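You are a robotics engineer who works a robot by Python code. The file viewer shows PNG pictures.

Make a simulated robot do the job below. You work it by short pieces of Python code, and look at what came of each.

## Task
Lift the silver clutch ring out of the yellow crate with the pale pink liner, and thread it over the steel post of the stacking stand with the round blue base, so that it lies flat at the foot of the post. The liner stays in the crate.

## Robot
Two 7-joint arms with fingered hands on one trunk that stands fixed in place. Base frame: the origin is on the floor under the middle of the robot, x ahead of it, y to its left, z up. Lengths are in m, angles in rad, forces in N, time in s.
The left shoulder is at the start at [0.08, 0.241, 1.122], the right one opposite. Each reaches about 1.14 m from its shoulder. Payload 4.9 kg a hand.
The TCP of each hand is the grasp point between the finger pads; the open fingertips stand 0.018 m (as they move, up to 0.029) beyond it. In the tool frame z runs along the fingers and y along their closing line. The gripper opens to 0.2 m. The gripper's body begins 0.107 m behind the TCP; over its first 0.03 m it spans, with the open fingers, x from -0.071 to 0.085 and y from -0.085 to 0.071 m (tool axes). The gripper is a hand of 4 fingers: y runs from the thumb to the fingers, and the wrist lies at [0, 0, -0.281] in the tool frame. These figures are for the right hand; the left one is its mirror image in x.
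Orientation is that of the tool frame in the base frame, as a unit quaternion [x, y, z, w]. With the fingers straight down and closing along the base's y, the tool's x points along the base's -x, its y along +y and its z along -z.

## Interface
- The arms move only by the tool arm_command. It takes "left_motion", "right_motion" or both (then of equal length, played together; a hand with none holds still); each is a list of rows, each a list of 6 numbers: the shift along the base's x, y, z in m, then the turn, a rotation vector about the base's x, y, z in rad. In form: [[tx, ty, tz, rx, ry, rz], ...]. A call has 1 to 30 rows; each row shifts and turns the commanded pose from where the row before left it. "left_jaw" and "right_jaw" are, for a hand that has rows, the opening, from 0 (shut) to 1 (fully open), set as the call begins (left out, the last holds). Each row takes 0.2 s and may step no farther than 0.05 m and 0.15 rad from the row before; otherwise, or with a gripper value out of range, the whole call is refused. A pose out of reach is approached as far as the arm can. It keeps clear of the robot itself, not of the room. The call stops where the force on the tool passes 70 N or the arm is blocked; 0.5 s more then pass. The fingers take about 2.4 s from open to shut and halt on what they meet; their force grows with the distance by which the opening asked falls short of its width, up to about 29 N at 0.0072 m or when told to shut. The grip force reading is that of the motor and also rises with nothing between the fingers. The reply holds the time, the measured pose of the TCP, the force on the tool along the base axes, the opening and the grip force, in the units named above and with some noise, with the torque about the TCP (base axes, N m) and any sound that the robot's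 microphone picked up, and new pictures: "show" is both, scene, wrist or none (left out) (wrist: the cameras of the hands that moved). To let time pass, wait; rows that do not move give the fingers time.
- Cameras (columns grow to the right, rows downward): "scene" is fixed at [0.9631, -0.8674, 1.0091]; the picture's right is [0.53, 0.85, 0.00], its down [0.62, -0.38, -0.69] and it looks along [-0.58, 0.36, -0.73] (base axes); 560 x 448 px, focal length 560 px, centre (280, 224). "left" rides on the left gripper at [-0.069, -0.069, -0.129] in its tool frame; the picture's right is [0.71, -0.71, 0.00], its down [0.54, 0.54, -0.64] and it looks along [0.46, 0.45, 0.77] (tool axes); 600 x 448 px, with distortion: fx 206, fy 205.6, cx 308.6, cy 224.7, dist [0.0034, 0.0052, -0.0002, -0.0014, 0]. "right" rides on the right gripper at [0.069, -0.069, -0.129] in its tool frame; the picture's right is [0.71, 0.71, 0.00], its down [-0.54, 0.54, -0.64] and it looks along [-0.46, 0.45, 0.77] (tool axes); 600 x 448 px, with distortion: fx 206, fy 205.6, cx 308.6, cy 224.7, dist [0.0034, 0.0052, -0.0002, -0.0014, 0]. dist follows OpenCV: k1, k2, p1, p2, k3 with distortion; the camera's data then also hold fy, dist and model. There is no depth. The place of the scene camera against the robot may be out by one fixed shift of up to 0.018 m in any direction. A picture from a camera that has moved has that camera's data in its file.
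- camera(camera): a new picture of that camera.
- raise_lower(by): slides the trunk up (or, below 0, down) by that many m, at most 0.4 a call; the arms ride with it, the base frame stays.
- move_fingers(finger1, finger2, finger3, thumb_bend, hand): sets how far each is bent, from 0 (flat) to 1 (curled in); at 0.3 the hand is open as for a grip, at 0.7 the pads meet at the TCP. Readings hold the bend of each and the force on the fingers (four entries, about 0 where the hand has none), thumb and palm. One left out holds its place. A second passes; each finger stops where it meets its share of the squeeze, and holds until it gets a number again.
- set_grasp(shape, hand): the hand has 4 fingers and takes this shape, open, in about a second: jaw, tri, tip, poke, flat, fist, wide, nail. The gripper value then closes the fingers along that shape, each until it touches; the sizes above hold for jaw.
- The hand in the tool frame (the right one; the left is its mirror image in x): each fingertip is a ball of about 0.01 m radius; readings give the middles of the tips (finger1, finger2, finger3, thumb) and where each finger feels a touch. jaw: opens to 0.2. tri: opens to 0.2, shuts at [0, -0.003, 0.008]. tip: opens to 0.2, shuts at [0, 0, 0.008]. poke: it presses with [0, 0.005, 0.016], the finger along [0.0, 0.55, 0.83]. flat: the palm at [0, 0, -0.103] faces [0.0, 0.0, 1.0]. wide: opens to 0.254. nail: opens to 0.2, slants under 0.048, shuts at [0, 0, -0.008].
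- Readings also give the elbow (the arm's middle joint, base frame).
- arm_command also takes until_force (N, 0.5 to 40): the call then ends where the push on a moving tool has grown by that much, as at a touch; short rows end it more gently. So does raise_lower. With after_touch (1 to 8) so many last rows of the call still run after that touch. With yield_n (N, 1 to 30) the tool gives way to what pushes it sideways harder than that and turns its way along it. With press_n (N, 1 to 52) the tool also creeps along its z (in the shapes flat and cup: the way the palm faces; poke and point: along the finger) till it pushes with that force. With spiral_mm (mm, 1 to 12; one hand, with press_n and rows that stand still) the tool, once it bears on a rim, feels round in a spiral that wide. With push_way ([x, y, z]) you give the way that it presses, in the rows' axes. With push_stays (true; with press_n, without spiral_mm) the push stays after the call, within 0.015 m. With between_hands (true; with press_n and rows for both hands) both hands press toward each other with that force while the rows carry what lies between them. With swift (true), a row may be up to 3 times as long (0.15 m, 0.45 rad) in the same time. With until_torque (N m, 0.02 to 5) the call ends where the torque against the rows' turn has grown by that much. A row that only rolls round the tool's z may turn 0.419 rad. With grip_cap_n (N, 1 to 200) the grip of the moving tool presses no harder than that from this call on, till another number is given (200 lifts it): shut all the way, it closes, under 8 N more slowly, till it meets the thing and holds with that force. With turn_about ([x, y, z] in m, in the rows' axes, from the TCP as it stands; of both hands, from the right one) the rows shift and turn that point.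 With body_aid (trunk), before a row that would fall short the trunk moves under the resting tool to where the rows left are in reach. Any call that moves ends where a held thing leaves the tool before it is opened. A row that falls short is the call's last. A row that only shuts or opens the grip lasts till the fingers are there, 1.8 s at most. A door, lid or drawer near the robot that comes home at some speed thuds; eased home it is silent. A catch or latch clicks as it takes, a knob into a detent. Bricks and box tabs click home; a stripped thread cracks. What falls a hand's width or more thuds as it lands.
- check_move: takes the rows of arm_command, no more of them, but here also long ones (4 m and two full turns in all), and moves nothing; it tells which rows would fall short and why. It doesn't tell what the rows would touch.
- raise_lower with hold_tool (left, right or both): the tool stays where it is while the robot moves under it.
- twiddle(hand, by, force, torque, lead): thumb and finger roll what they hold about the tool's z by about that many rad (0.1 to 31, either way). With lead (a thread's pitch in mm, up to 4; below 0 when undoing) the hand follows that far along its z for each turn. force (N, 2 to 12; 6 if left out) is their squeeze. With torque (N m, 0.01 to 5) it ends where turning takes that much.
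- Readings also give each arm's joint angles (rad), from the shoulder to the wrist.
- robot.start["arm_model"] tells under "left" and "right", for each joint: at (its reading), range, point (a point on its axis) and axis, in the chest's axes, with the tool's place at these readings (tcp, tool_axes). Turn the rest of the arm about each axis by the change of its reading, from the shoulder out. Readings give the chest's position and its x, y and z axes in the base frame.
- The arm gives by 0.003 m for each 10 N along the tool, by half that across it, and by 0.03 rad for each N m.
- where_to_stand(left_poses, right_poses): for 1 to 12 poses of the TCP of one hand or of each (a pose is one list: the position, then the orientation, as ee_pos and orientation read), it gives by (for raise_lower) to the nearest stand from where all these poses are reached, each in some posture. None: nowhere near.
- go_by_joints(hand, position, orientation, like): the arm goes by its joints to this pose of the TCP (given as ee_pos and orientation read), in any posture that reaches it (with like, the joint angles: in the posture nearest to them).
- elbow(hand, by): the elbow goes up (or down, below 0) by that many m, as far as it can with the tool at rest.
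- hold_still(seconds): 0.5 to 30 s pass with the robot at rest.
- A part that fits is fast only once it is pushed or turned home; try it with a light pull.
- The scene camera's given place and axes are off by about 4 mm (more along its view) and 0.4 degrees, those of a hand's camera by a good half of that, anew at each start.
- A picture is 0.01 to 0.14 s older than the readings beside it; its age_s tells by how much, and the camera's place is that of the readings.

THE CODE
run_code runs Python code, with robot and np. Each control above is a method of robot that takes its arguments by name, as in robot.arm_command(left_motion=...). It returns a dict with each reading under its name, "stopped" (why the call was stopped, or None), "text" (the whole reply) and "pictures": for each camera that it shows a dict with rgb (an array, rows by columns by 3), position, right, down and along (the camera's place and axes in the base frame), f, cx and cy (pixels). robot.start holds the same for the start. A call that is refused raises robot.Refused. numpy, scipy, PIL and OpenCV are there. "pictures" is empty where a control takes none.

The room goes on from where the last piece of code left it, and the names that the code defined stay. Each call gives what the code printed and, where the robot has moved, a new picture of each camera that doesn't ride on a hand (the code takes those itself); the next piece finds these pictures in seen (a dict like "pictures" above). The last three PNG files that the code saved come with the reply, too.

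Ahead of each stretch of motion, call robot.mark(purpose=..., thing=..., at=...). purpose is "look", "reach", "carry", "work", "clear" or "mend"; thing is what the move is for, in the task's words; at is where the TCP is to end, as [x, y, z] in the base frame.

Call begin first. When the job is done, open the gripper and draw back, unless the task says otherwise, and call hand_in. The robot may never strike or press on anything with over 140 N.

Request:
begin()

```text
The code runs in /workdir/runs/start0.
t: 0.0
left_ee_pos: [0.401, -0.0657, 0.5031]
left_orientation: [0.0, 1.0, 0.001, 0.0]
left_ft_force: [-0.4, -0.1, -0.2]
left_moment: [-0.03, 0.02, 0.01]
left_grip_width: 0.1998
left_grasp_force: 0.0
left_shape: jaw
left_bend: [0.3, 0.3, 0.3, 0.3]
left_finger forces: [0.0, 0.0, 0.0, 0.0, 0.0, 0.1]
left_fingertips: [[-0.1099, -0.0005, 0.0079], [0.0002, 0.1096, 0.0077], [0.1103, -0.0002, 0.0079], [0.0001, -0.1099, 0.0083]]
left_joint angles: [-0.562, 0.003, -0.199, 1.936, 0.002, -1.937, 2.334]
left_elbow: [0.1094, 0.2109, 0.6741]
right_ee_pos: [0.1984, -0.595, 0.5287]
right_orientation: [0.0, 1.0, 0.001, 0.0]
right_ft_force: [-0.6, 0.3, 0.2]
right_moment: [0.02, -0.01, 0.03]
right_grip_width: 0.1996
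right_grasp_force: 0.1
right_shape: jaw
right_bend: [0.3, 0.3, 0.3, 0.3]
right_finger forces: [0.1, 0.0, 0.0, 0.0, 0.0, 0.0]
right_fingertips: [[0.1091, 0.0, 0.0077], [0.0002, 0.109, 0.0077], [-0.1093, 0.0003, 0.0083], [0.0004, -0.1098, 0.0074]]
right_joint angles: [-0.382, -0.67, 1.127, 2.145, 0.609, -1.773, -2.075]
right_elbow: [-0.1485, -0.3731, 0.7611]
trunk travel left (down, up): [-0.14, 0.7]
chest position: [0.0011, -0.0008, 1.1226]
chest axes: [[1.0, 0.0002, -0.0009], [-0.0002, 1.0, 0.0019], [0.0009, -0.0019, 1.0]]
at 0 s; pictures: scene
```

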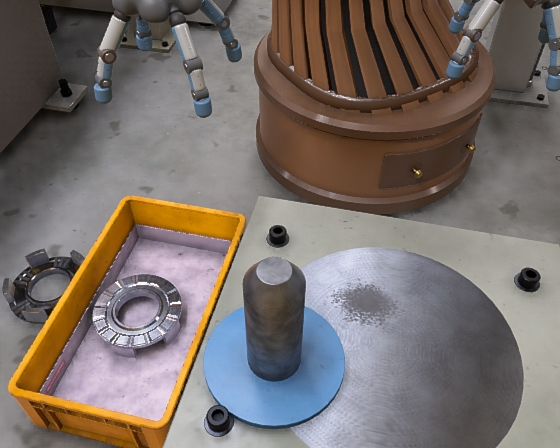

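```python
from PIL import Image
import cv2
print(robot.start.keys())
print(robot.start['arm_model'])
P={}
for c in ['scene','left','right']:
    r=robot.camera(camera=c)
    p=r['pictures'][c]; P[c]=p
    print(c,{k:v for k,v in p.items() if k!='rgb'})
    im=Image.fromarray(p['rgb']); im.resize((im.width*2,im.height*2),Image.LANCZOS).save(f'{c}0.png')
```

```text
dict_keys(['stopped', 'text', 't', 'left_ee_pos', 'left_orientation', 'left_ft_force', 'left_moment', 'left_grip_width', 'left_grasp_force', 'left_shape', 'left_bend', 'left_finger forces', 'left_fingertips', 'left_joint angles', 'left_elbow', 'right_ee_pos', 'right_orientation', 'right_ft_force', 'right_moment', 'right_grip_width', 'right_grasp_force', 'right_shape', 'right_bend', 'right_finger forces', 'right_fingertips', 'right_joint angles', 'right_elbow', 'trunk travel left (down, up)', 'chest position', 'chest axes', 'pictures', 'arm_model'])
{'left': {'at': [-0.56252, 0.00314, -0.19862, 1.9347, 0.0014, -1.93714, 2.33263], 'range': [[-1.8675, 1.8675], [-1.15192, 2.16421], [-2.56563, 2.56563], [0.03491, 2.56563], [-2.86234, 2.86234], [-2.00713, 2.00713], [-3.00197, 3.00197]], 'point': [[0.0788, 0.2433, 0.1101], [0.0789, 0.2431, -0.0002], [0.0794, 0.2426, -0.1344], [0.1105, 0.2129, -0.4472], [0.2105, 0.1176, -0.4382], [0.4001, -0.063, -0.3369], [0.4002, -0.0632, -0.4069]], 'axis': [[-0.0009, 0.0019, 1.0], [-0.5334, -0.8459, 0.0011], [-0.0036, 0.0036, 1.0], [-0.6898, -0.724, 0.0001], [-0.6753, 0.6434, -0.3607], [-0.6902, -0.7236, 0.0014], [-0.001, 0.0029, 1.0]], 'slides': [False, False, False, False, False, False, False], 'tcp': [0.4004, -0.0638, -0.6176], 'tool_axes': [[-1.0, -0.0002, -0.001], [-0.0002, 1.0, -0.0029], [0.001, -0.0029, -1.0]]}, 'right': {'at': [-0.3817, -0.6709, 1.12766, 2.14466, 0.60982, -1.77308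, -2.0752], 'range': [[-1.8675, 1.8675], [-1.15192, 2.16421], [-2.56563, 2.56563], [0.03491, 2.56563], [-2.86234, 2.86234], [-2.00713, 2.00713], [-3.00197, 3.00197]], 'point': [[0.0788, -0.2386, 0.111], [0.0789, -0.2388, 0.0007], [0.0016, -0.2701, -0.1044], [-0.1519, -0.3726, -0.3606], [-0.0441, -0.4592, -0.367], [0.1966, -0.592, -0.31], [0.1967, -0.5922, -0.38]], 'axis': [[0.0009, -0.0019, -1.0], [0.3725, -0.928, 0.0021], [-0.5762, -0.2331, -0.7834], [-0.4975, -0.6605, 0.5624], [0.8574, -0.4729, 0.203], [-0.4833, -0.8754, 0.002], [0.0009, -0.0028, -1.0]], 'slides': [False, False, False, False, False, False, False], 'tcp': [0.1969, -0.5928, -0.5907], 'tool_axes': [[-1.0, 0.0001, -0.0009], [0.0001, 1.0, -0.0028], [0.0009, -0.0028, -1.0]]}}
scene {'position': array([ 0.9631, -0.8674,  1.0091]), 'right': array([0.5281, 0.8492, 0.    ]), 'down': array([ 0.6183, -0.3845, -0.6854]), 'along': array([-0.5821,  0.362 , -0.7281]), 'f': 560.1, 'cx': 280.0, 'cy': 224.0, 'age_s': 0.098}
left {'position': array([ 0.4717, -0.134 ,  0.632 ]), 'right': array([-0.7069, -0.7073,  0.0019]), 'down': array([-0.5409,  0.5424,  0.6428]), 'along': array([-0.4557,  0.4534, -0.766 ]), 'f': 206.0, 'cx': 308.6, 'cy': 224.7, 'fy': 205.6, 'dist': array([ 0.0034,  0.0052, -0.0002, -0.0014,  0.    ]), 'model': 'radial', 'age_s': 0.117}
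right {'position': array([ 0.1275, -0.6634,  0.6584]), 'right': array([-0.7076,  0.7067,  0.0014]), 'down': array([0.5425, 0.5419, 0.6421]), 'along': array([ 0.453 ,  0.455 , -0.7667]), 'f': 206.0, 'cx': 308.6, 'cy': 224.7, 'fy': 205.6, 'dist': array([ 0.0034,  0.0052, -0.0002, -0.0014,  0.    ]), 'model': 'radial', 'age_s': 0.114}
at 0 s; pictures: scene0.png, left0.png, right0.png
```

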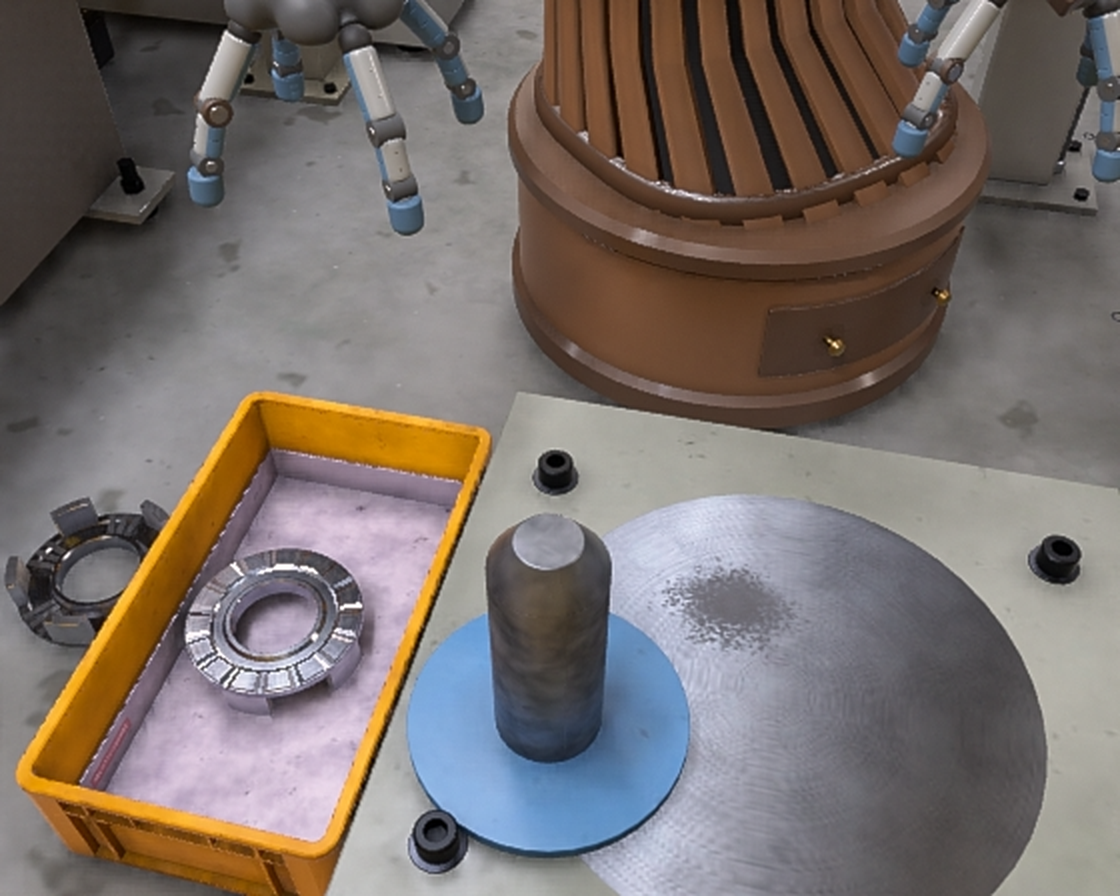

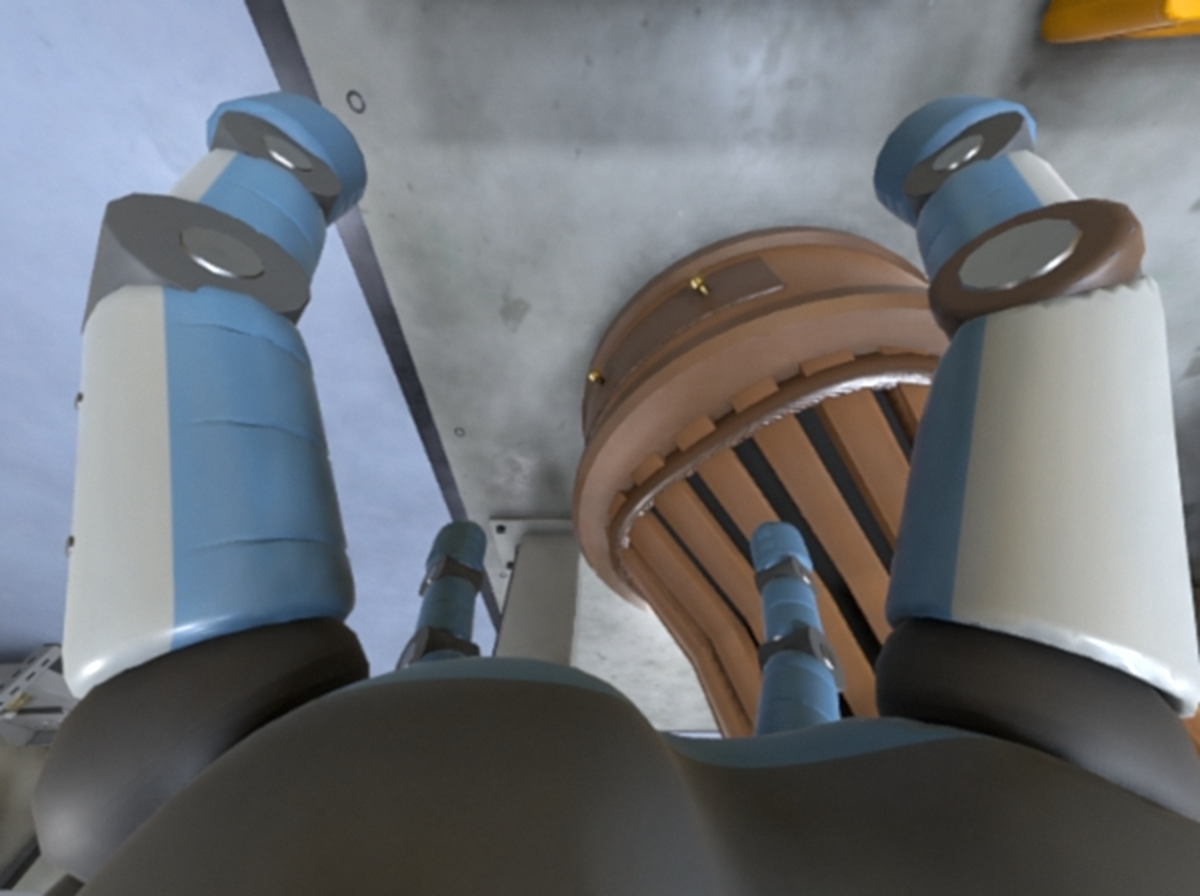

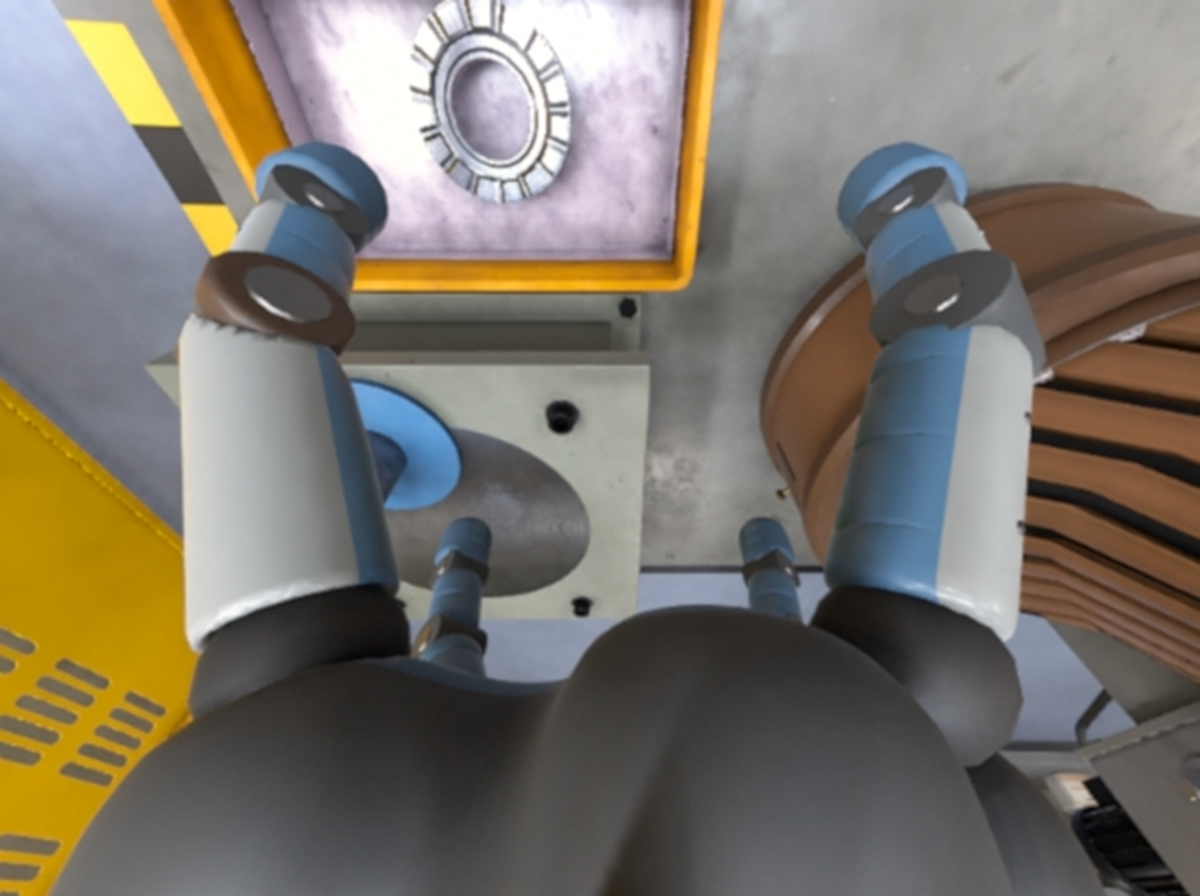

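```python
from PIL import ImageDraw
def ray(p,u,v):
    if 'dist' in p:
        K=np.array([[p['f'],0,p['cx']],[0,p['fy'],p['cy']],[0,0,1]])
        x,y=cv2.undistortPoints(np.array([[[u,v]]],float),K,np.array(p['dist']))[0,0]
    else:
        x=(u-p['cx'])/p['f']; y=(v-p['cy'])/p['f']
    d=np.array(p['along'])+x*np.array(p['right'])+y*np.array(p['down'])
    return np.array(p['position']),d/np.linalg.norm(d)
def proj(p,X):
    X=np.atleast_2d(X)-np.array(p['position'])
    z=X@p['along']; x=X@p['right']/z; y=X@p['down']/z
    if 'dist' in p:
        k1,k2,p1,p2,k3=p['dist']; r2=x*x+y*y
        s=1+k1*r2+k2*r2**2+k3*r2**3
        x,y=x*s+2*p1*x*y+p2*(r2+2*x*x), y*s+p1*(r2+2*y*y)+2*p2*x*y
        return np.c_[p['f']*x+p['cx'],p['fy']*y+p['cy']]
    return np.c_[p['f']*x+p['cx'],p['f']*y+p['cy']]
def onz(p,u,v,z):
    o,d=ray(p,u,v); return o+d*(z-o[2])/d[2]
def tri(*obs):
    A=np.zeros((3,3));b=np.zeros(3);R=[]
    for p,u,v in obs:
        o,d=ray(p,u,v);M=np.eye(3)-np.outer(d,d);A+=M;b+=M@o;R.append((o,M))
    X=np.linalg.solve(A,b)
    return X,[round(float(np.linalg.norm(M@(X-o))),4) for o,M in R]
def crop(p,box,s,name,pts=None,grid=10):
    im=Image.fromarray(p['rgb']).crop(box); im=im.resize((im.width*s,im.height*s),Image.BICUBIC)
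    d=ImageDraw.Draw(im)
    if grid:
        for u in range((box[0]//grid+1)*grid,box[2],grid):
            d.line([((u-box[0]+.5)*s,0),((u-box[0]+.5)*s,8)],fill='red'); d.text(((u-box[0]+.5)*s+2,8),str(u),fill='red')
        for v in range((box[1]//grid+1)*grid,box[3],grid):
            d.line([(0,(v-box[1]+.5)*s),(8,(v-box[1]+.5)*s)],fill='red'); d.text((10,(v-box[1]+.5)*s-4),str(v),fill='red')
    if pts is not None:
        for q,col in pts:
            for u,v in np.atleast_2d(q):
                x=(u-box[0]+.5)*s;y=(v-box[1]+.5)*s
                d.ellipse([x-1.3,y-1.3,x+1.3,y+1.3],fill=col)
    im.save(name)
crop(P['scene'],(70,255,210,375),8,'a.png')
crop(P['scene'],(190,240,360,440),5,'b.png')
crop(P['right'],(160,0,340,320),4,'c.png')
```

```text
at 0 s; pictures: a.png, b.png, c.png
```

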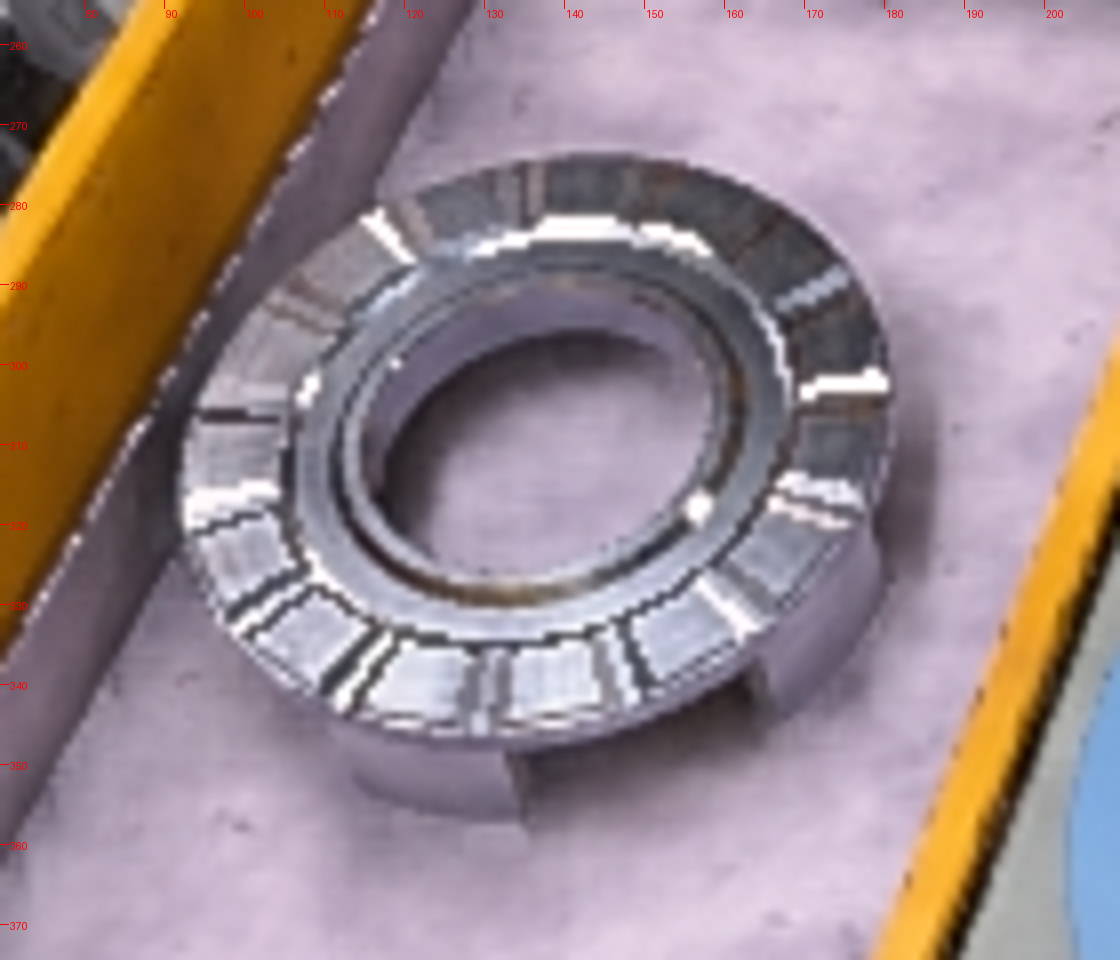

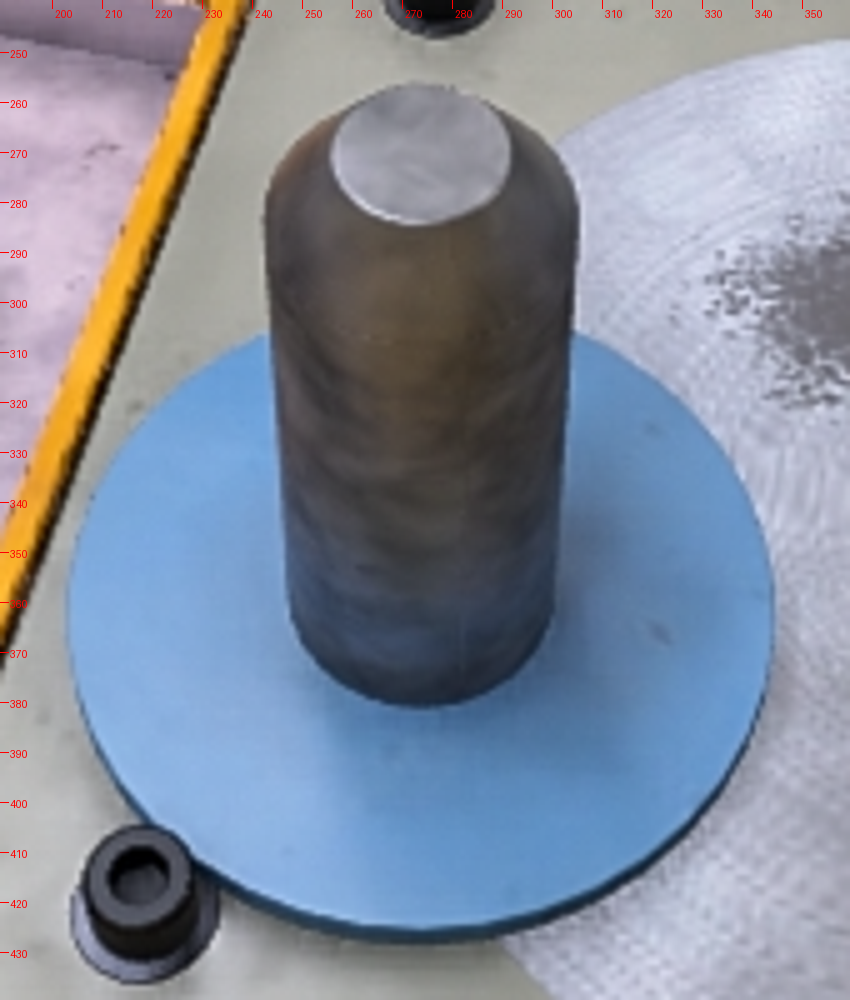

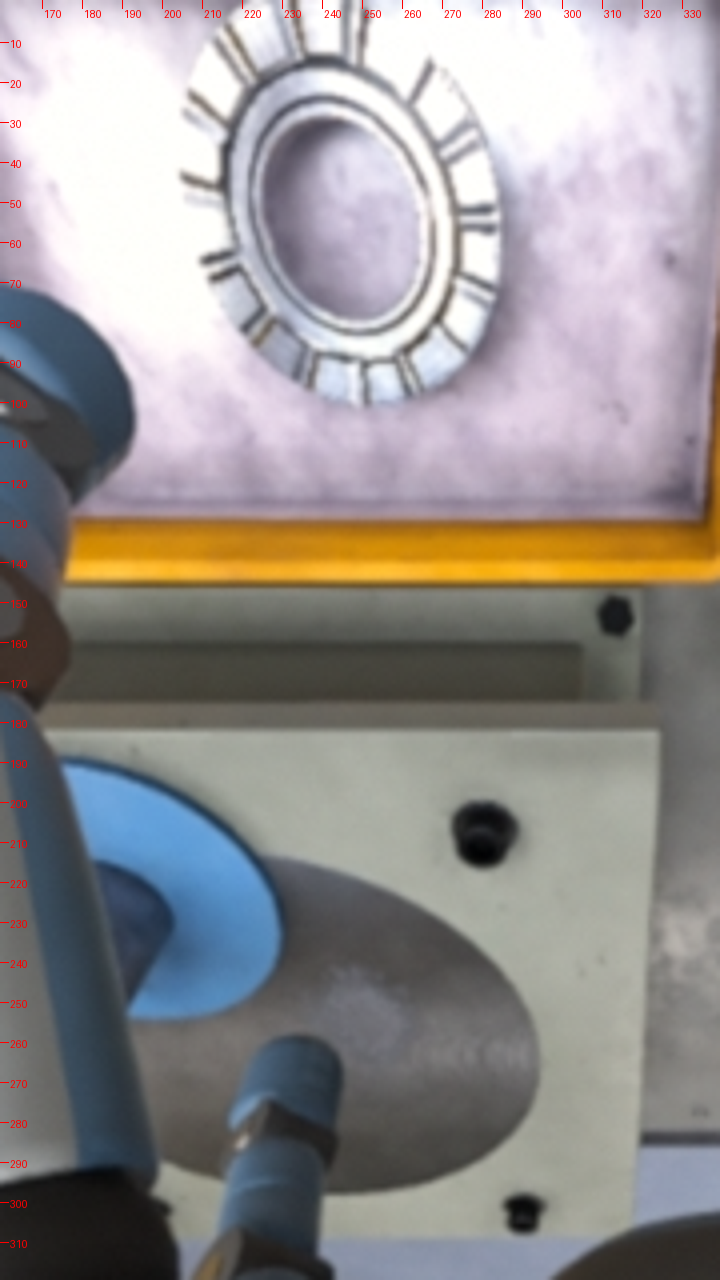

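```python
from scipy.spatial.transform import Rotation as Rot
S=P['scene'];R0=P['right']
print('ring',tri((S,136.5,309.5),(R0,245,54)))
print('table corner',tri((S,259,196),(R0,324.3,182)))
print('bolt1 top',tri((S,277,231),(R0,280,211)))
print('bolt2 top',tri((S,530,274),(R0,290,304)))
print('crate corner',tri((S,243,216),(R0,343,143)))
st=robot.start
def tips(r,h):
    R=Rot.from_quat(r[h+'_orientation']).as_matrix()
    return np.array(r[h+'_ee_pos'])+np.array(r[h+'_fingertips'])@R.T
tr=tips(st,'right');tl=tips(st,'left')
print(tr,proj(S,tr));print(tl,proj(S,tl))
crop(S,(80,0,260,130),6,'a.png',[(proj(S,tr),'red')])
crop(S,(430,0,560,110),6,'b.png',[(proj(S,tl),'red')])
crop(S,(0,185,260,448),4,'c.png')
```

```text
ring (array([ 0.23398675, -0.76524365,  0.0337003 ]), [0.0018, 0.0018])
table corner (array([ 0.26080504, -0.47925112,  0.23923458]), [0.0004, 0.0004])
bolt1 top (array([ 0.37832686, -0.5085777 ,  0.26330784]), [0.0016, 0.0016])
bolt2 top (array([ 0.68720354, -0.19877929,  0.25919756]), [0.0021, 0.0021])
crate corner (array([ 0.18969181, -0.47918454,  0.12224187]), [0.0035, 0.0035])
[[ 0.0893     -0.5949846   0.52100002]
 [ 0.1982     -0.48598482  0.52121802]
 [ 0.3077     -0.5946834   0.52040062]
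 [ 0.198      -0.70478498  0.52108042]] [[146.10822273  43.35642201]
 [232.23073917  53.80176926]
 [203.27538609 106.66874376]
 [106.69902328  92.96167783]]
[[ 0.5109     -0.0661842   0.49519902]
 [ 0.4008      0.04391518  0.49561922]
 [ 0.2907     -0.0658842   0.49519962]
 [ 0.4009     -0.17558318  0.49458022]] [[546.68345509  81.81553098]
 [539.08179811  35.9751154 ]
 [452.71765611  26.79933071]
 [450.91083689  70.51769689]]
at 0 s; pictures: a.png, b.png, c.png
```

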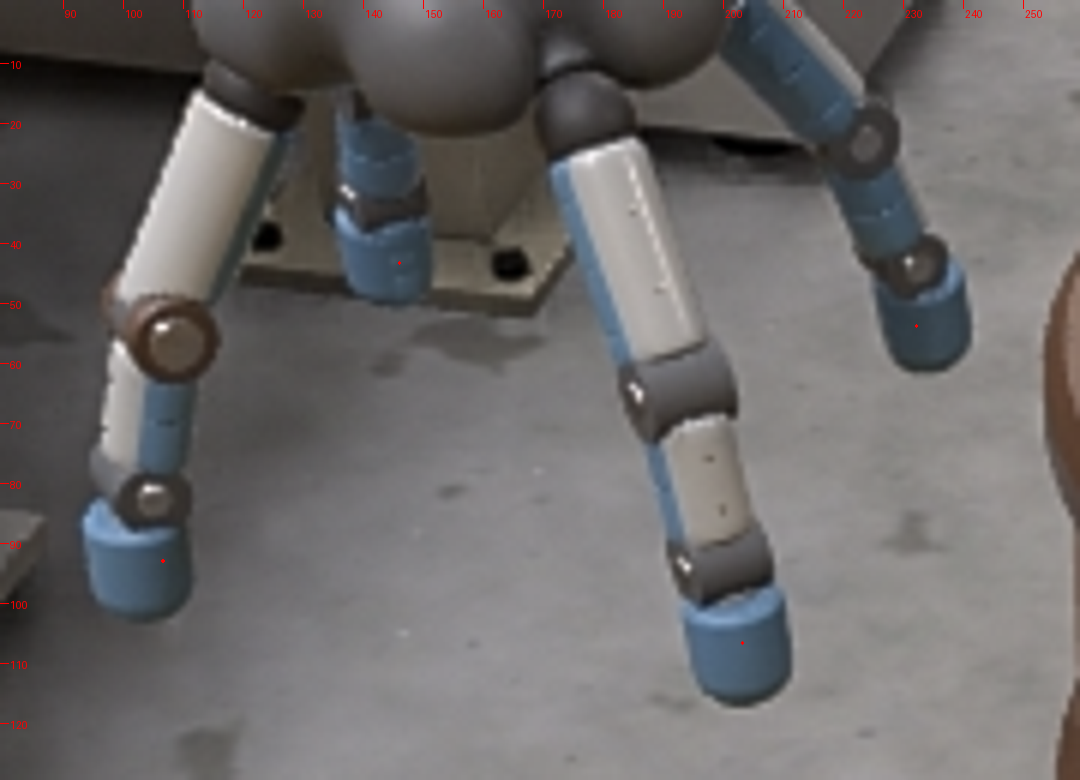

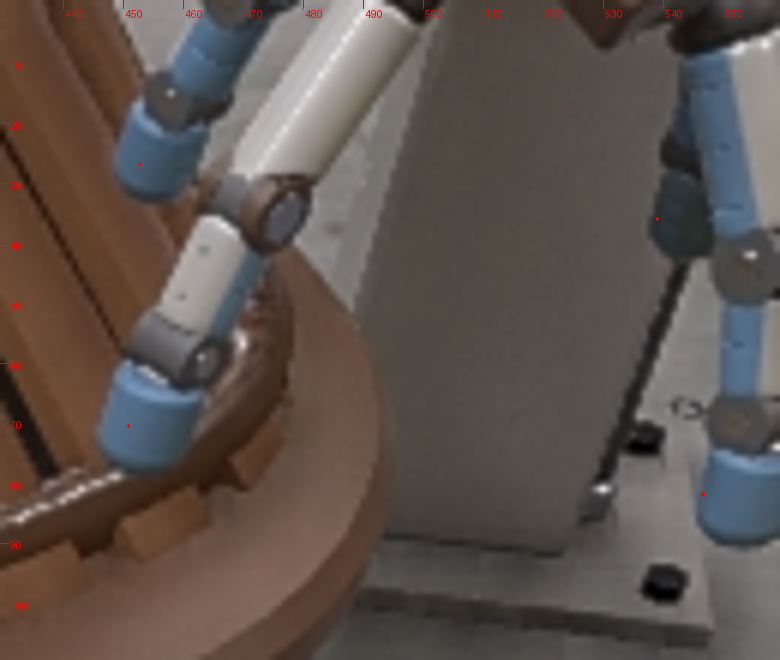

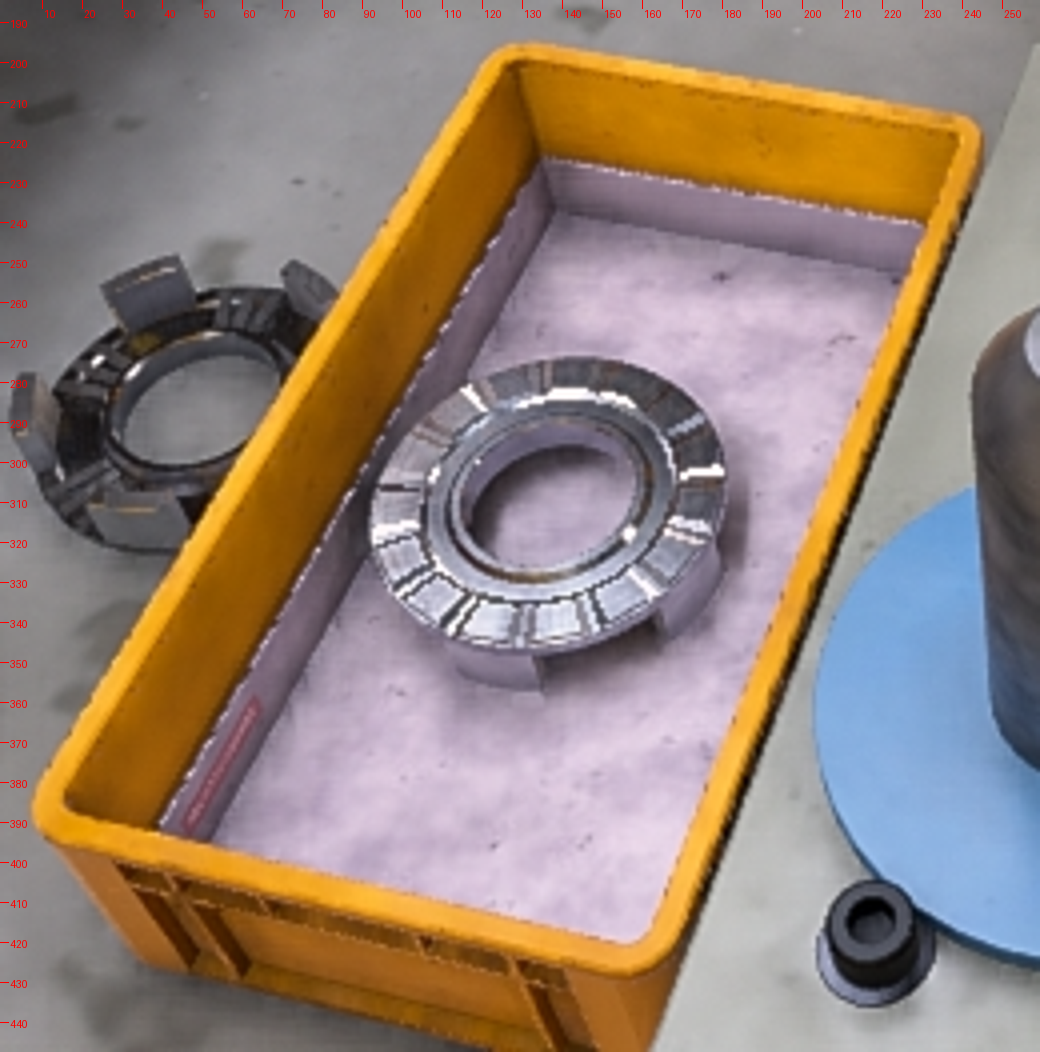

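```python
from scipy.optimize import least_squares
tipsX=np.vstack([tr,tl])
tipsU=np.array([[143.4,42.3],[233.7,53.8],[202.7,108],[102.7,94],[553.4,82],[543.2,36],[455.7,26],[454.3,70.3]])
pairs=[((136.5,309.5),(245,54)),((259,196),(324.3,182)),((277,231),(280,211)),((530,274),(290,304))]
def adj(p,x):
    q=dict(p);Rm=Rot.from_rotvec(x[3:6]).as_matrix()
    q['position']=np.array(p['position'])+x[:3]
    for k in('right','down','along'):q[k]=Rm@np.array(p[k])
    return q
def res(x):
    s=adj(S,x[:6]);r=[(proj(s,tipsX)-tipsU).ravel()/0.8,x[:3]/0.012,x[3:6]/0.005]
    return np.concatenate(r)
o=least_squares(res,np.zeros(6));print(o.x,np.round(o.fun,1))
S1=adj(S,o.x)
for a,b in pairs: print(tri((S1,*a),(R0,*b)))
def circ(c,r,n=90):
    t=np.linspace(0,2*np.pi,n,endpoint=False);return np.c_[c[0]+r*np.cos(t),c[1]+r*np.sin(t),np.full(n,c[2])]
def fitc(p,uv,z):
    X=np.array([onz(p,u,v,z) for u,v in uv])
    f=least_squares(lambda x:np.hypot(X[:,0]-x[0],X[:,1]-x[1])-x[2],[X[:,0].mean(),X[:,1].mean(),0.05])
    return np.round(f.x,4),round(float(np.std(f.fun)),4)
def un(pts,box,s): return [(x/s+box[0]-.5,y/s+box[1]-.5) for x,y in pts]
ringO=un([(180,480),(200,365),(270,280),(380,200),(500,160),(600,153),(700,168),(800,225),(870,315),(890,400),(870,510),(760,640),(620,715),(480,738),(340,712),(230,630)],(70,255),8)
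ringI=un([(360,450),(390,370),(470,300),(560,282),(650,300),(710,370),(712,430),(670,510),(590,565),(500,580),(420,555),(375,505)],(70,255),8)
blue=un([(67,610),(90,495),(160,400),(265,332),(580,332),(680,395),(750,495),(775,620),(745,750),(660,850),(540,912),(420,928),(290,905),(130,800),(85,715)],(190,240),5)
ptop=un([(331,155),(355,108),(420,84),(485,105),(512,155),(485,205),(420,226),(355,205)],(190,240),5)
pfoot=un([(289,600),(310,655),(360,693),(420,707),(480,695),(530,655),(555,600)],(190,240),5)
for z in(0.03,0.04,0.05):print(z,fitc(S1,ringO,z),fitc(S1,ringI,z))
ringIr=un([(261,195),(275,140),(320,118),(370,135),(410,185),(422,240),(405,300),(365,323),(320,310),(278,260)],(160,0),4)
for z in(0.03,0.04,0.05):print(z,'R',fitc(R0,ringIr,z))
blueR=un([(70,762),(130,768),(190,797),(250,850),(280,910),(275,970),(235,1008),(175,1020),(135,1018)],(160,0),4)
for z in(0.24,0.25,0.26):print(z,fitc(S1,blue,z),fitc(S1,pfoot,z),'R',fitc(R0,blueR,z))
for z in(0.38,0.40,0.42,0.44,0.46):print(z,fitc(S1,ptop,z))
```

```text
[-0.01714981  0.00487285 -0.01008537  0.00167085 -0.00114271 -0.00340722] [ 0.6  0.8 -2.3 -0.2 -0.2 -0.4  1.1 -0.4 -1.1  0.2  0.9 -0.6  0.4  0.2
  0.7  0.4 -1.4  0.4 -0.8  0.3 -0.2 -0.7]
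(array([ 0.23293789, -0.76101912,  0.04383886]), [0.0008, 0.0008])
(array([ 0.25964565, -0.47969783,  0.24366322]), [0.0009, 0.0009])
(array([ 0.37547664, -0.50923337,  0.26839522]), [0.0004, 0.0004])
(array([ 0.6788256 , -0.20563686,  0.26525436]), [0.0022, 0.0022])
0.03 (array([ 0.2195, -0.7577,  0.0915]), 0.0013) (array([ 0.2191, -0.7564,  0.0461]), 0.0008)
0.04 (array([ 0.227 , -0.7588,  0.0906]), 0.0013) (array([ 0.2266, -0.7575,  0.0456]), 0.0008)
0.05 (array([ 0.2345, -0.7599,  0.0896]), 0.0013) (array([ 0.2341, -0.7586,  0.0452]), 0.0008)
0.03 R (array([ 0.2379, -0.7616,  0.0459]), 0.0007)
0.04 R (array([ 0.2361, -0.76  ,  0.0452]), 0.0007)
0.05 R (array([ 0.2344, -0.7584,  0.0444]), 0.0006)
0.24 (array([ 0.5715, -0.6372,  0.1075]), 0.0007) (array([ 0.5707, -0.6367,  0.0407]), 0.0002) R (array([ 0.6048, -0.6407,  0.1135]), 0.002)
0.25 (array([ 0.5765, -0.6402,  0.1061]), 0.0006) (array([ 0.5757, -0.6397,  0.0401]), 0.0002) R (array([ 0.5934, -0.6413,  0.1108]), 0.0019)
0.26 (array([ 0.5814, -0.6432,  0.1046]), 0.0006) (array([ 0.5806, -0.6426,  0.0396]), 0.0002) R (array([ 0.582 , -0.6418,  0.108 ]), 0.0019)
0.38 (array([ 0.524 , -0.607 ,  0.0255]), 0.0001)
0.4 (array([ 0.5376, -0.6153,  0.0246]), 0.0001)
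0.42 (array([ 0.5513, -0.6235,  0.0238]), 0.0001)
0.44 (array([ 0.5649, -0.6318,  0.023 ]), 0.0001)
0.46 (array([ 0.5785, -0.6401,  0.0222]), 0.0001)
at 0 s; pictures: none, as the robot has not moved
```

```python
q=[0,1,0,0]
print(robot.where_to_stand(right_poses=[[0.234,-0.759,0.045]+q,[0.234,-0.759,0.3]+q,[0.581,-0.642,0.54]+q,[0.581,-0.642,0.36]+q])['text'])
print(robot.check_move(right_motion=[[0.036,-0.164,-0.3,0,0,0],[0,0,-0.18,0,0,0]])['text'])
for n,uv in dict(a=(126,197),b=(243,215),c=(163,427),d=(9,388)).items(): print(n,onz(S1,*uv,0.125))
for n,uv in dict(a=(138,236),b=(225,252),d=(52,394)).items(): print('floor',n,onz(S1,*uv,0.008))
print('crate floor corner',tri((S1,225,252.5),(R0,334,127)))
# lugs
for uv in un([(325,718),(520,752),(755,662),(875,520)],(70,255),8):
    X=onz(S1,*uv,0.040);print('lug top',X,np.degrees(np.arctan2(X[1]+0.7595,X[0]-0.232)))
for z in (0.005,0.01,0.015): print(onz(S1,*un([(523,822)],(70,255),8)[0],z),onz(S1,*un([(768,722)],(70,255),8)[0],z))
# robot base
pts=[(proj(S1,circ((0,0,z),r,200)),c) for z,r,c in [(0.0,0.26,'red'),(0.2,0.26,'lime'),(0.35,0.22,'cyan')]]
crop(S,(230,0,530,230),4,'a.png',pts)
L0=P['left']
pts=[(proj(L0,circ((0,0,z),r,200)),c) for z,r,c in [(0.0,0.26,'red'),(0.2,0.26,'lime'),(0.35,0.22,'cyan')]]
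crop(L0,(250,80,520,400),3,'b.png',pts)
Rr=Rot.from_quat(st['right_orientation']).as_matrix()
pal=np.array(st['right_ee_pos'])+np.array([[0,0,-0.103]]+[[0.069*np.cos(t),0.069*np.sin(t),-0.11] for t in np.linspace(0,6.28,40)])@Rr.T
crop(S,(90,0,240,60),7,'c.png',[(proj(S1,pal),'red')])
```

```text
by: None
right hand would fall short: row 2 (row 2: the arm is stretched; short by 0.117 m and 0.0 rad; no clear posture reaches the last pose from here; with body_aid the robot looks for a place from which the rows are in reach)
right fingertips at the last pose, as now bent (base frame): [[0.124, -0.758, 0.041], [0.233, -0.649, 0.041], [0.342, -0.758, 0.041], [0.233, -0.868, 0.041]]
a [-0.00360866 -0.67308648  0.125     ]
b [ 0.18433755 -0.47819286  0.125     ]
c [ 0.52812233 -0.81915725  0.125     ]
d [ 0.32925756 -1.01073969  0.125     ]
floor a [ 0.01084768 -0.67308183  0.008     ]
floor b [ 0.16458078 -0.52112997  0.008     ]
floor d [ 0.30218171 -0.96485153  0.008     ]
crate floor corner (array([ 0.18819894, -0.51534007,  0.03886242]), [0.0163, 0.0163])
lug top [ 0.27977712 -0.83468341  0.04      ] -57.56509172379598
lug top [ 0.31389914 -0.79788629  0.04      ] -25.11258083610501
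lug top [ 0.32086398 -0.7391391   0.04      ] 12.905106531967332
lug top [ 0.29868719 -0.69635892  0.04      ] 43.43542088378095
[ 0.30985091 -0.80241158  0.005     ] [ 0.31596226 -0.7390404   0.005     ]
[ 0.31305056 -0.80271396  0.01      ] [ 0.31913117 -0.73966155  0.01      ]
[ 0.31625021 -0.80301635  0.015     ] [ 0.32230007 -0.74028271  0.015     ]
at 0 s; pictures: scene, a.png, b.png, c.png
```

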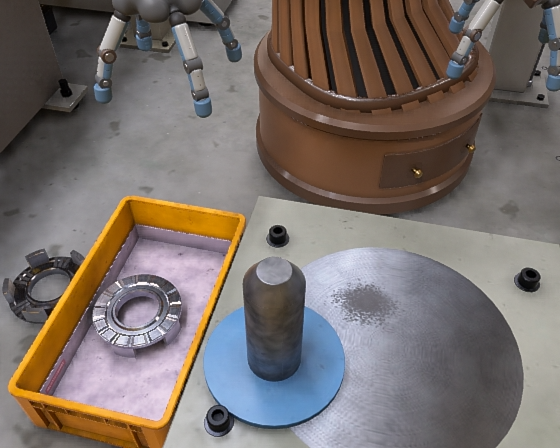

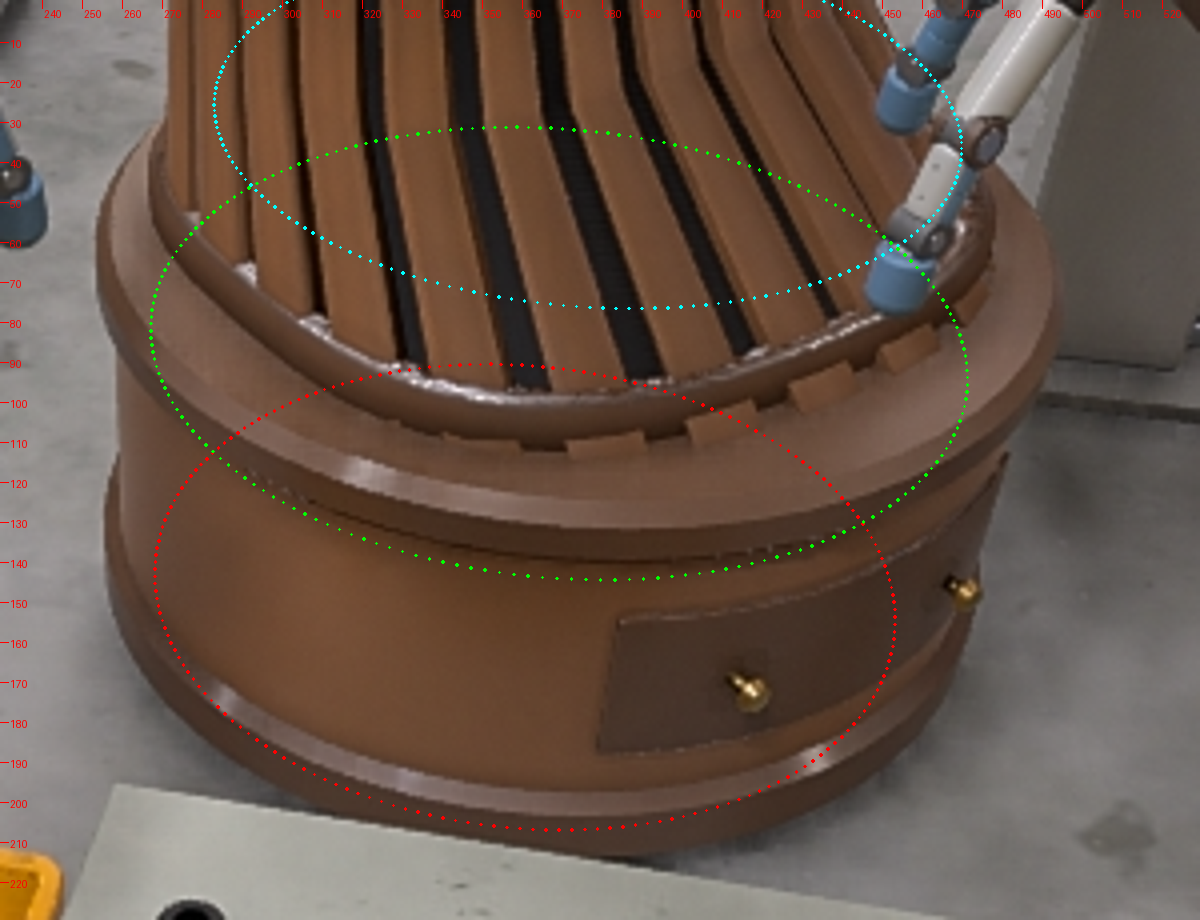

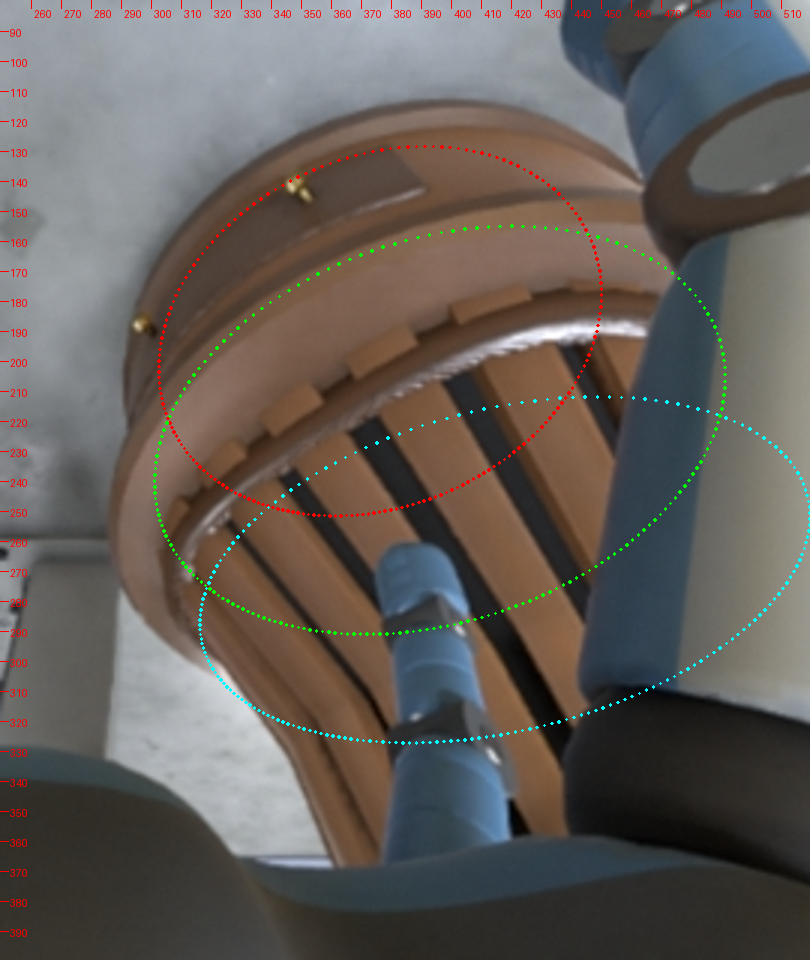

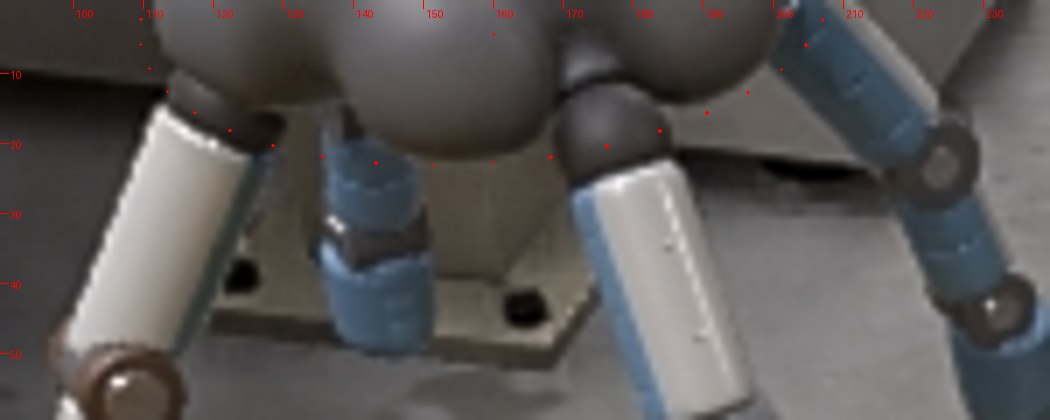

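```python
Rdown=Rot.from_quat([0,1,0,0])
u=np.array([0.08-0.234,-0.24+0.759,0]);u/=np.linalg.norm(u)
ax=np.cross([0,0,1],u)   # +rotation about ax tips the up-direction toward u
def ori(lean,yaw=0): return Rot.from_rotvec(ax*np.radians(lean))*Rot.from_rotvec([0,0,np.radians(yaw)])*Rdown
for lean in (0,2,3,4,5,6,8):
    print(lean,[robot.where_to_stand(right_poses=[[0.234,-0.759,z]+list(ori(lean).as_quat())])['text'] for z in (0.04,0.046)])
print(robot.where_to_stand(right_poses=[[0.581,-0.642,0.54]+q,[0.581,-0.642,0.36]+q])['text'])
top=un([(100,250),(150,360),(280,455),(420,505),(600,528),(800,510),(950,445),(1050,330)],(230,0),4)
topL=un([(115,520),(170,405),(270,315),(400,245),(520,210),(630,200)],(250,80),3)
for z in (0.24,0.27,0.30,0.33): print(z,fitc(S1,top,z),fitc(L0,topL,z))
```

```text
0 ['by: None', 'by: None']
2 ['by: None', 'by: None']
3 ['by: None', 'by: None']
4 ['by: None', 'by: None']
5 ['by: None', 'by: None']
6 ['by: None', 'by: None']
8 ['by: None', 'by: None']
by: -0.1
0.24 (array([-0.0263,  0.0252,  0.3   ]), 0.0018) (array([-0.0791,  0.0053,  0.3525]), 0.0006)
0.27 (array([ 0.0121, -0.0099,  0.2882]), 0.0017) (array([-0.0369, -0.0054,  0.3255]), 0.0006)
0.3 (array([ 0.0505, -0.045 ,  0.2763]), 0.0016) (array([ 0.0052, -0.016 ,  0.2985]), 0.0005)
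0.33 (array([ 0.0889, -0.0801,  0.2645]), 0.0016) (array([ 0.0474, -0.0267,  0.2716]), 0.0005)
at 0 s; pictures: scene
```

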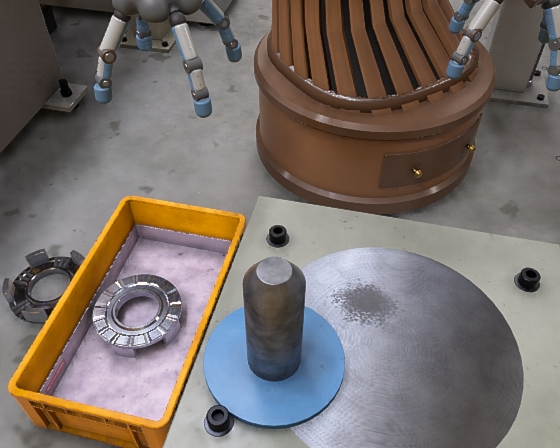

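```python
p0=np.array(st['right_ee_pos'])
for lean in (0,2,3,4,6,8,12):
    rv=(ori(lean)*Rdown.inv()).as_rotvec()
    t=robot.check_move(right_motion=[list(np.array([0.234,-0.759,0.2+0.14])-p0)+list(rv),[0,0,-0.157,0,0,0]])['text']
    print(lean,t.split('\n')[0][:300])
for z in (0.06,0.08,0.1,0.12,0.15):
    print(z,robot.where_to_stand(right_poses=[[0.234,-0.759,z]+q])['text'])
```

```text
0 every row is in reach
2 every row is in reach
3 every row is in reach
4 every row is in reach
6 every row is in reach
8 every row is in reach
12 every row is in reach
0.06 by: None
0.08 by: None
0.1 by: None
0.12 by: None
0.15 by: -0.1
at 0 s; pictures: scene
```

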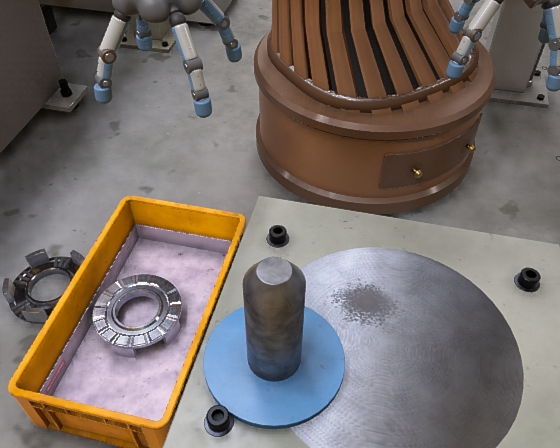

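```python
robot.mark(purpose='reach',thing='silver clutch ring',at=[0.234,-0.759,0.046])
r=robot.raise_lower(by=-0.14)
print(r['text'])
p0=np.array(r['right_ee_pos'])
for lean in (0,2,3,4,6):
    rv=(ori(lean)*Rot.from_quat(r['right_orientation']).inv()).as_rotvec()
    t=robot.check_move(right_motion=[list(np.array([0.234,-0.759,0.2])-p0)+list(rv),[0,0,-0.157,0,0,0]])['text']
    print(lean,t.split('\n')[0][:300])
R1=robot.camera(camera='right')['pictures']['right']
crop(R1,(0,0,600,448),2,'a.png',grid=50)
```

```text
t: 2.3
left_ee_pos: [0.4006, -0.0658, 0.364]
left_orientation: [0.0, 1.0, 0.001, -0.001]
left_ft_force: [0.7, -0.1, -0.7]
left_moment: [-0.02, 0.02, -0.02]
left_grip_width: 0.1998
left_grasp_force: 0.0
left_shape: jaw
left_bend: [0.3, 0.3, 0.3, 0.3]
left_finger forces: [0.1, 0.1, 0.1, 0.1, 0.0, 0.0]
left_fingertips: [[-0.1099, -0.0005, 0.0079], [0.0002, 0.1096, 0.0077], [0.1103, -0.0002, 0.0079], [0.0001, -0.1099, 0.0083]]
left_joint angles: [-0.564, 0.005, -0.199, 1.932, 0.002, -1.937, 2.334]
left_elbow: [0.1112, 0.2134, 0.5352]
right_ee_pos: [0.1981, -0.5936, 0.3892]
right_orientation: [0.0, 1.0, 0.001, 0.0]
right_ft_force: [0.3, -0.2, -1.4]
right_moment: [0.03, -0.01, 0.0]
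right_grip_width: 0.1996
right_grasp_force: 0.1
right_shape: jaw
right_bend: [0.3, 0.3, 0.3, 0.3]
right_finger forces: [0.1, 0.1, 0.0, 0.0, 0.1, 0.1]
right_fingertips: [[0.1091, 0.0, 0.0077], [0.0002, 0.109, 0.0077], [-0.1093, 0.0003, 0.0083], [0.0004, -0.1098, 0.0074]]
right_joint angles: [-0.384, -0.67, 1.129, 2.143, 0.611, -1.773, -2.075]
right_elbow: [-0.1501, -0.3747, 0.6221]
trunk travel left (down, up): [0.0, 0.84]
chest position: [0.0007, -0.0016, 0.9831]
chest axes: [[1.0, 0.0, -0.0009], [0.0, 1.0, 0.0019], [0.0009, -0.0019, 1.0]]
0 every row is in reach
2 every row is in reach
3 every row is in reach
4 every row is in reach
6 every row is in reach
at 2 s; pictures: scene, a.png
```

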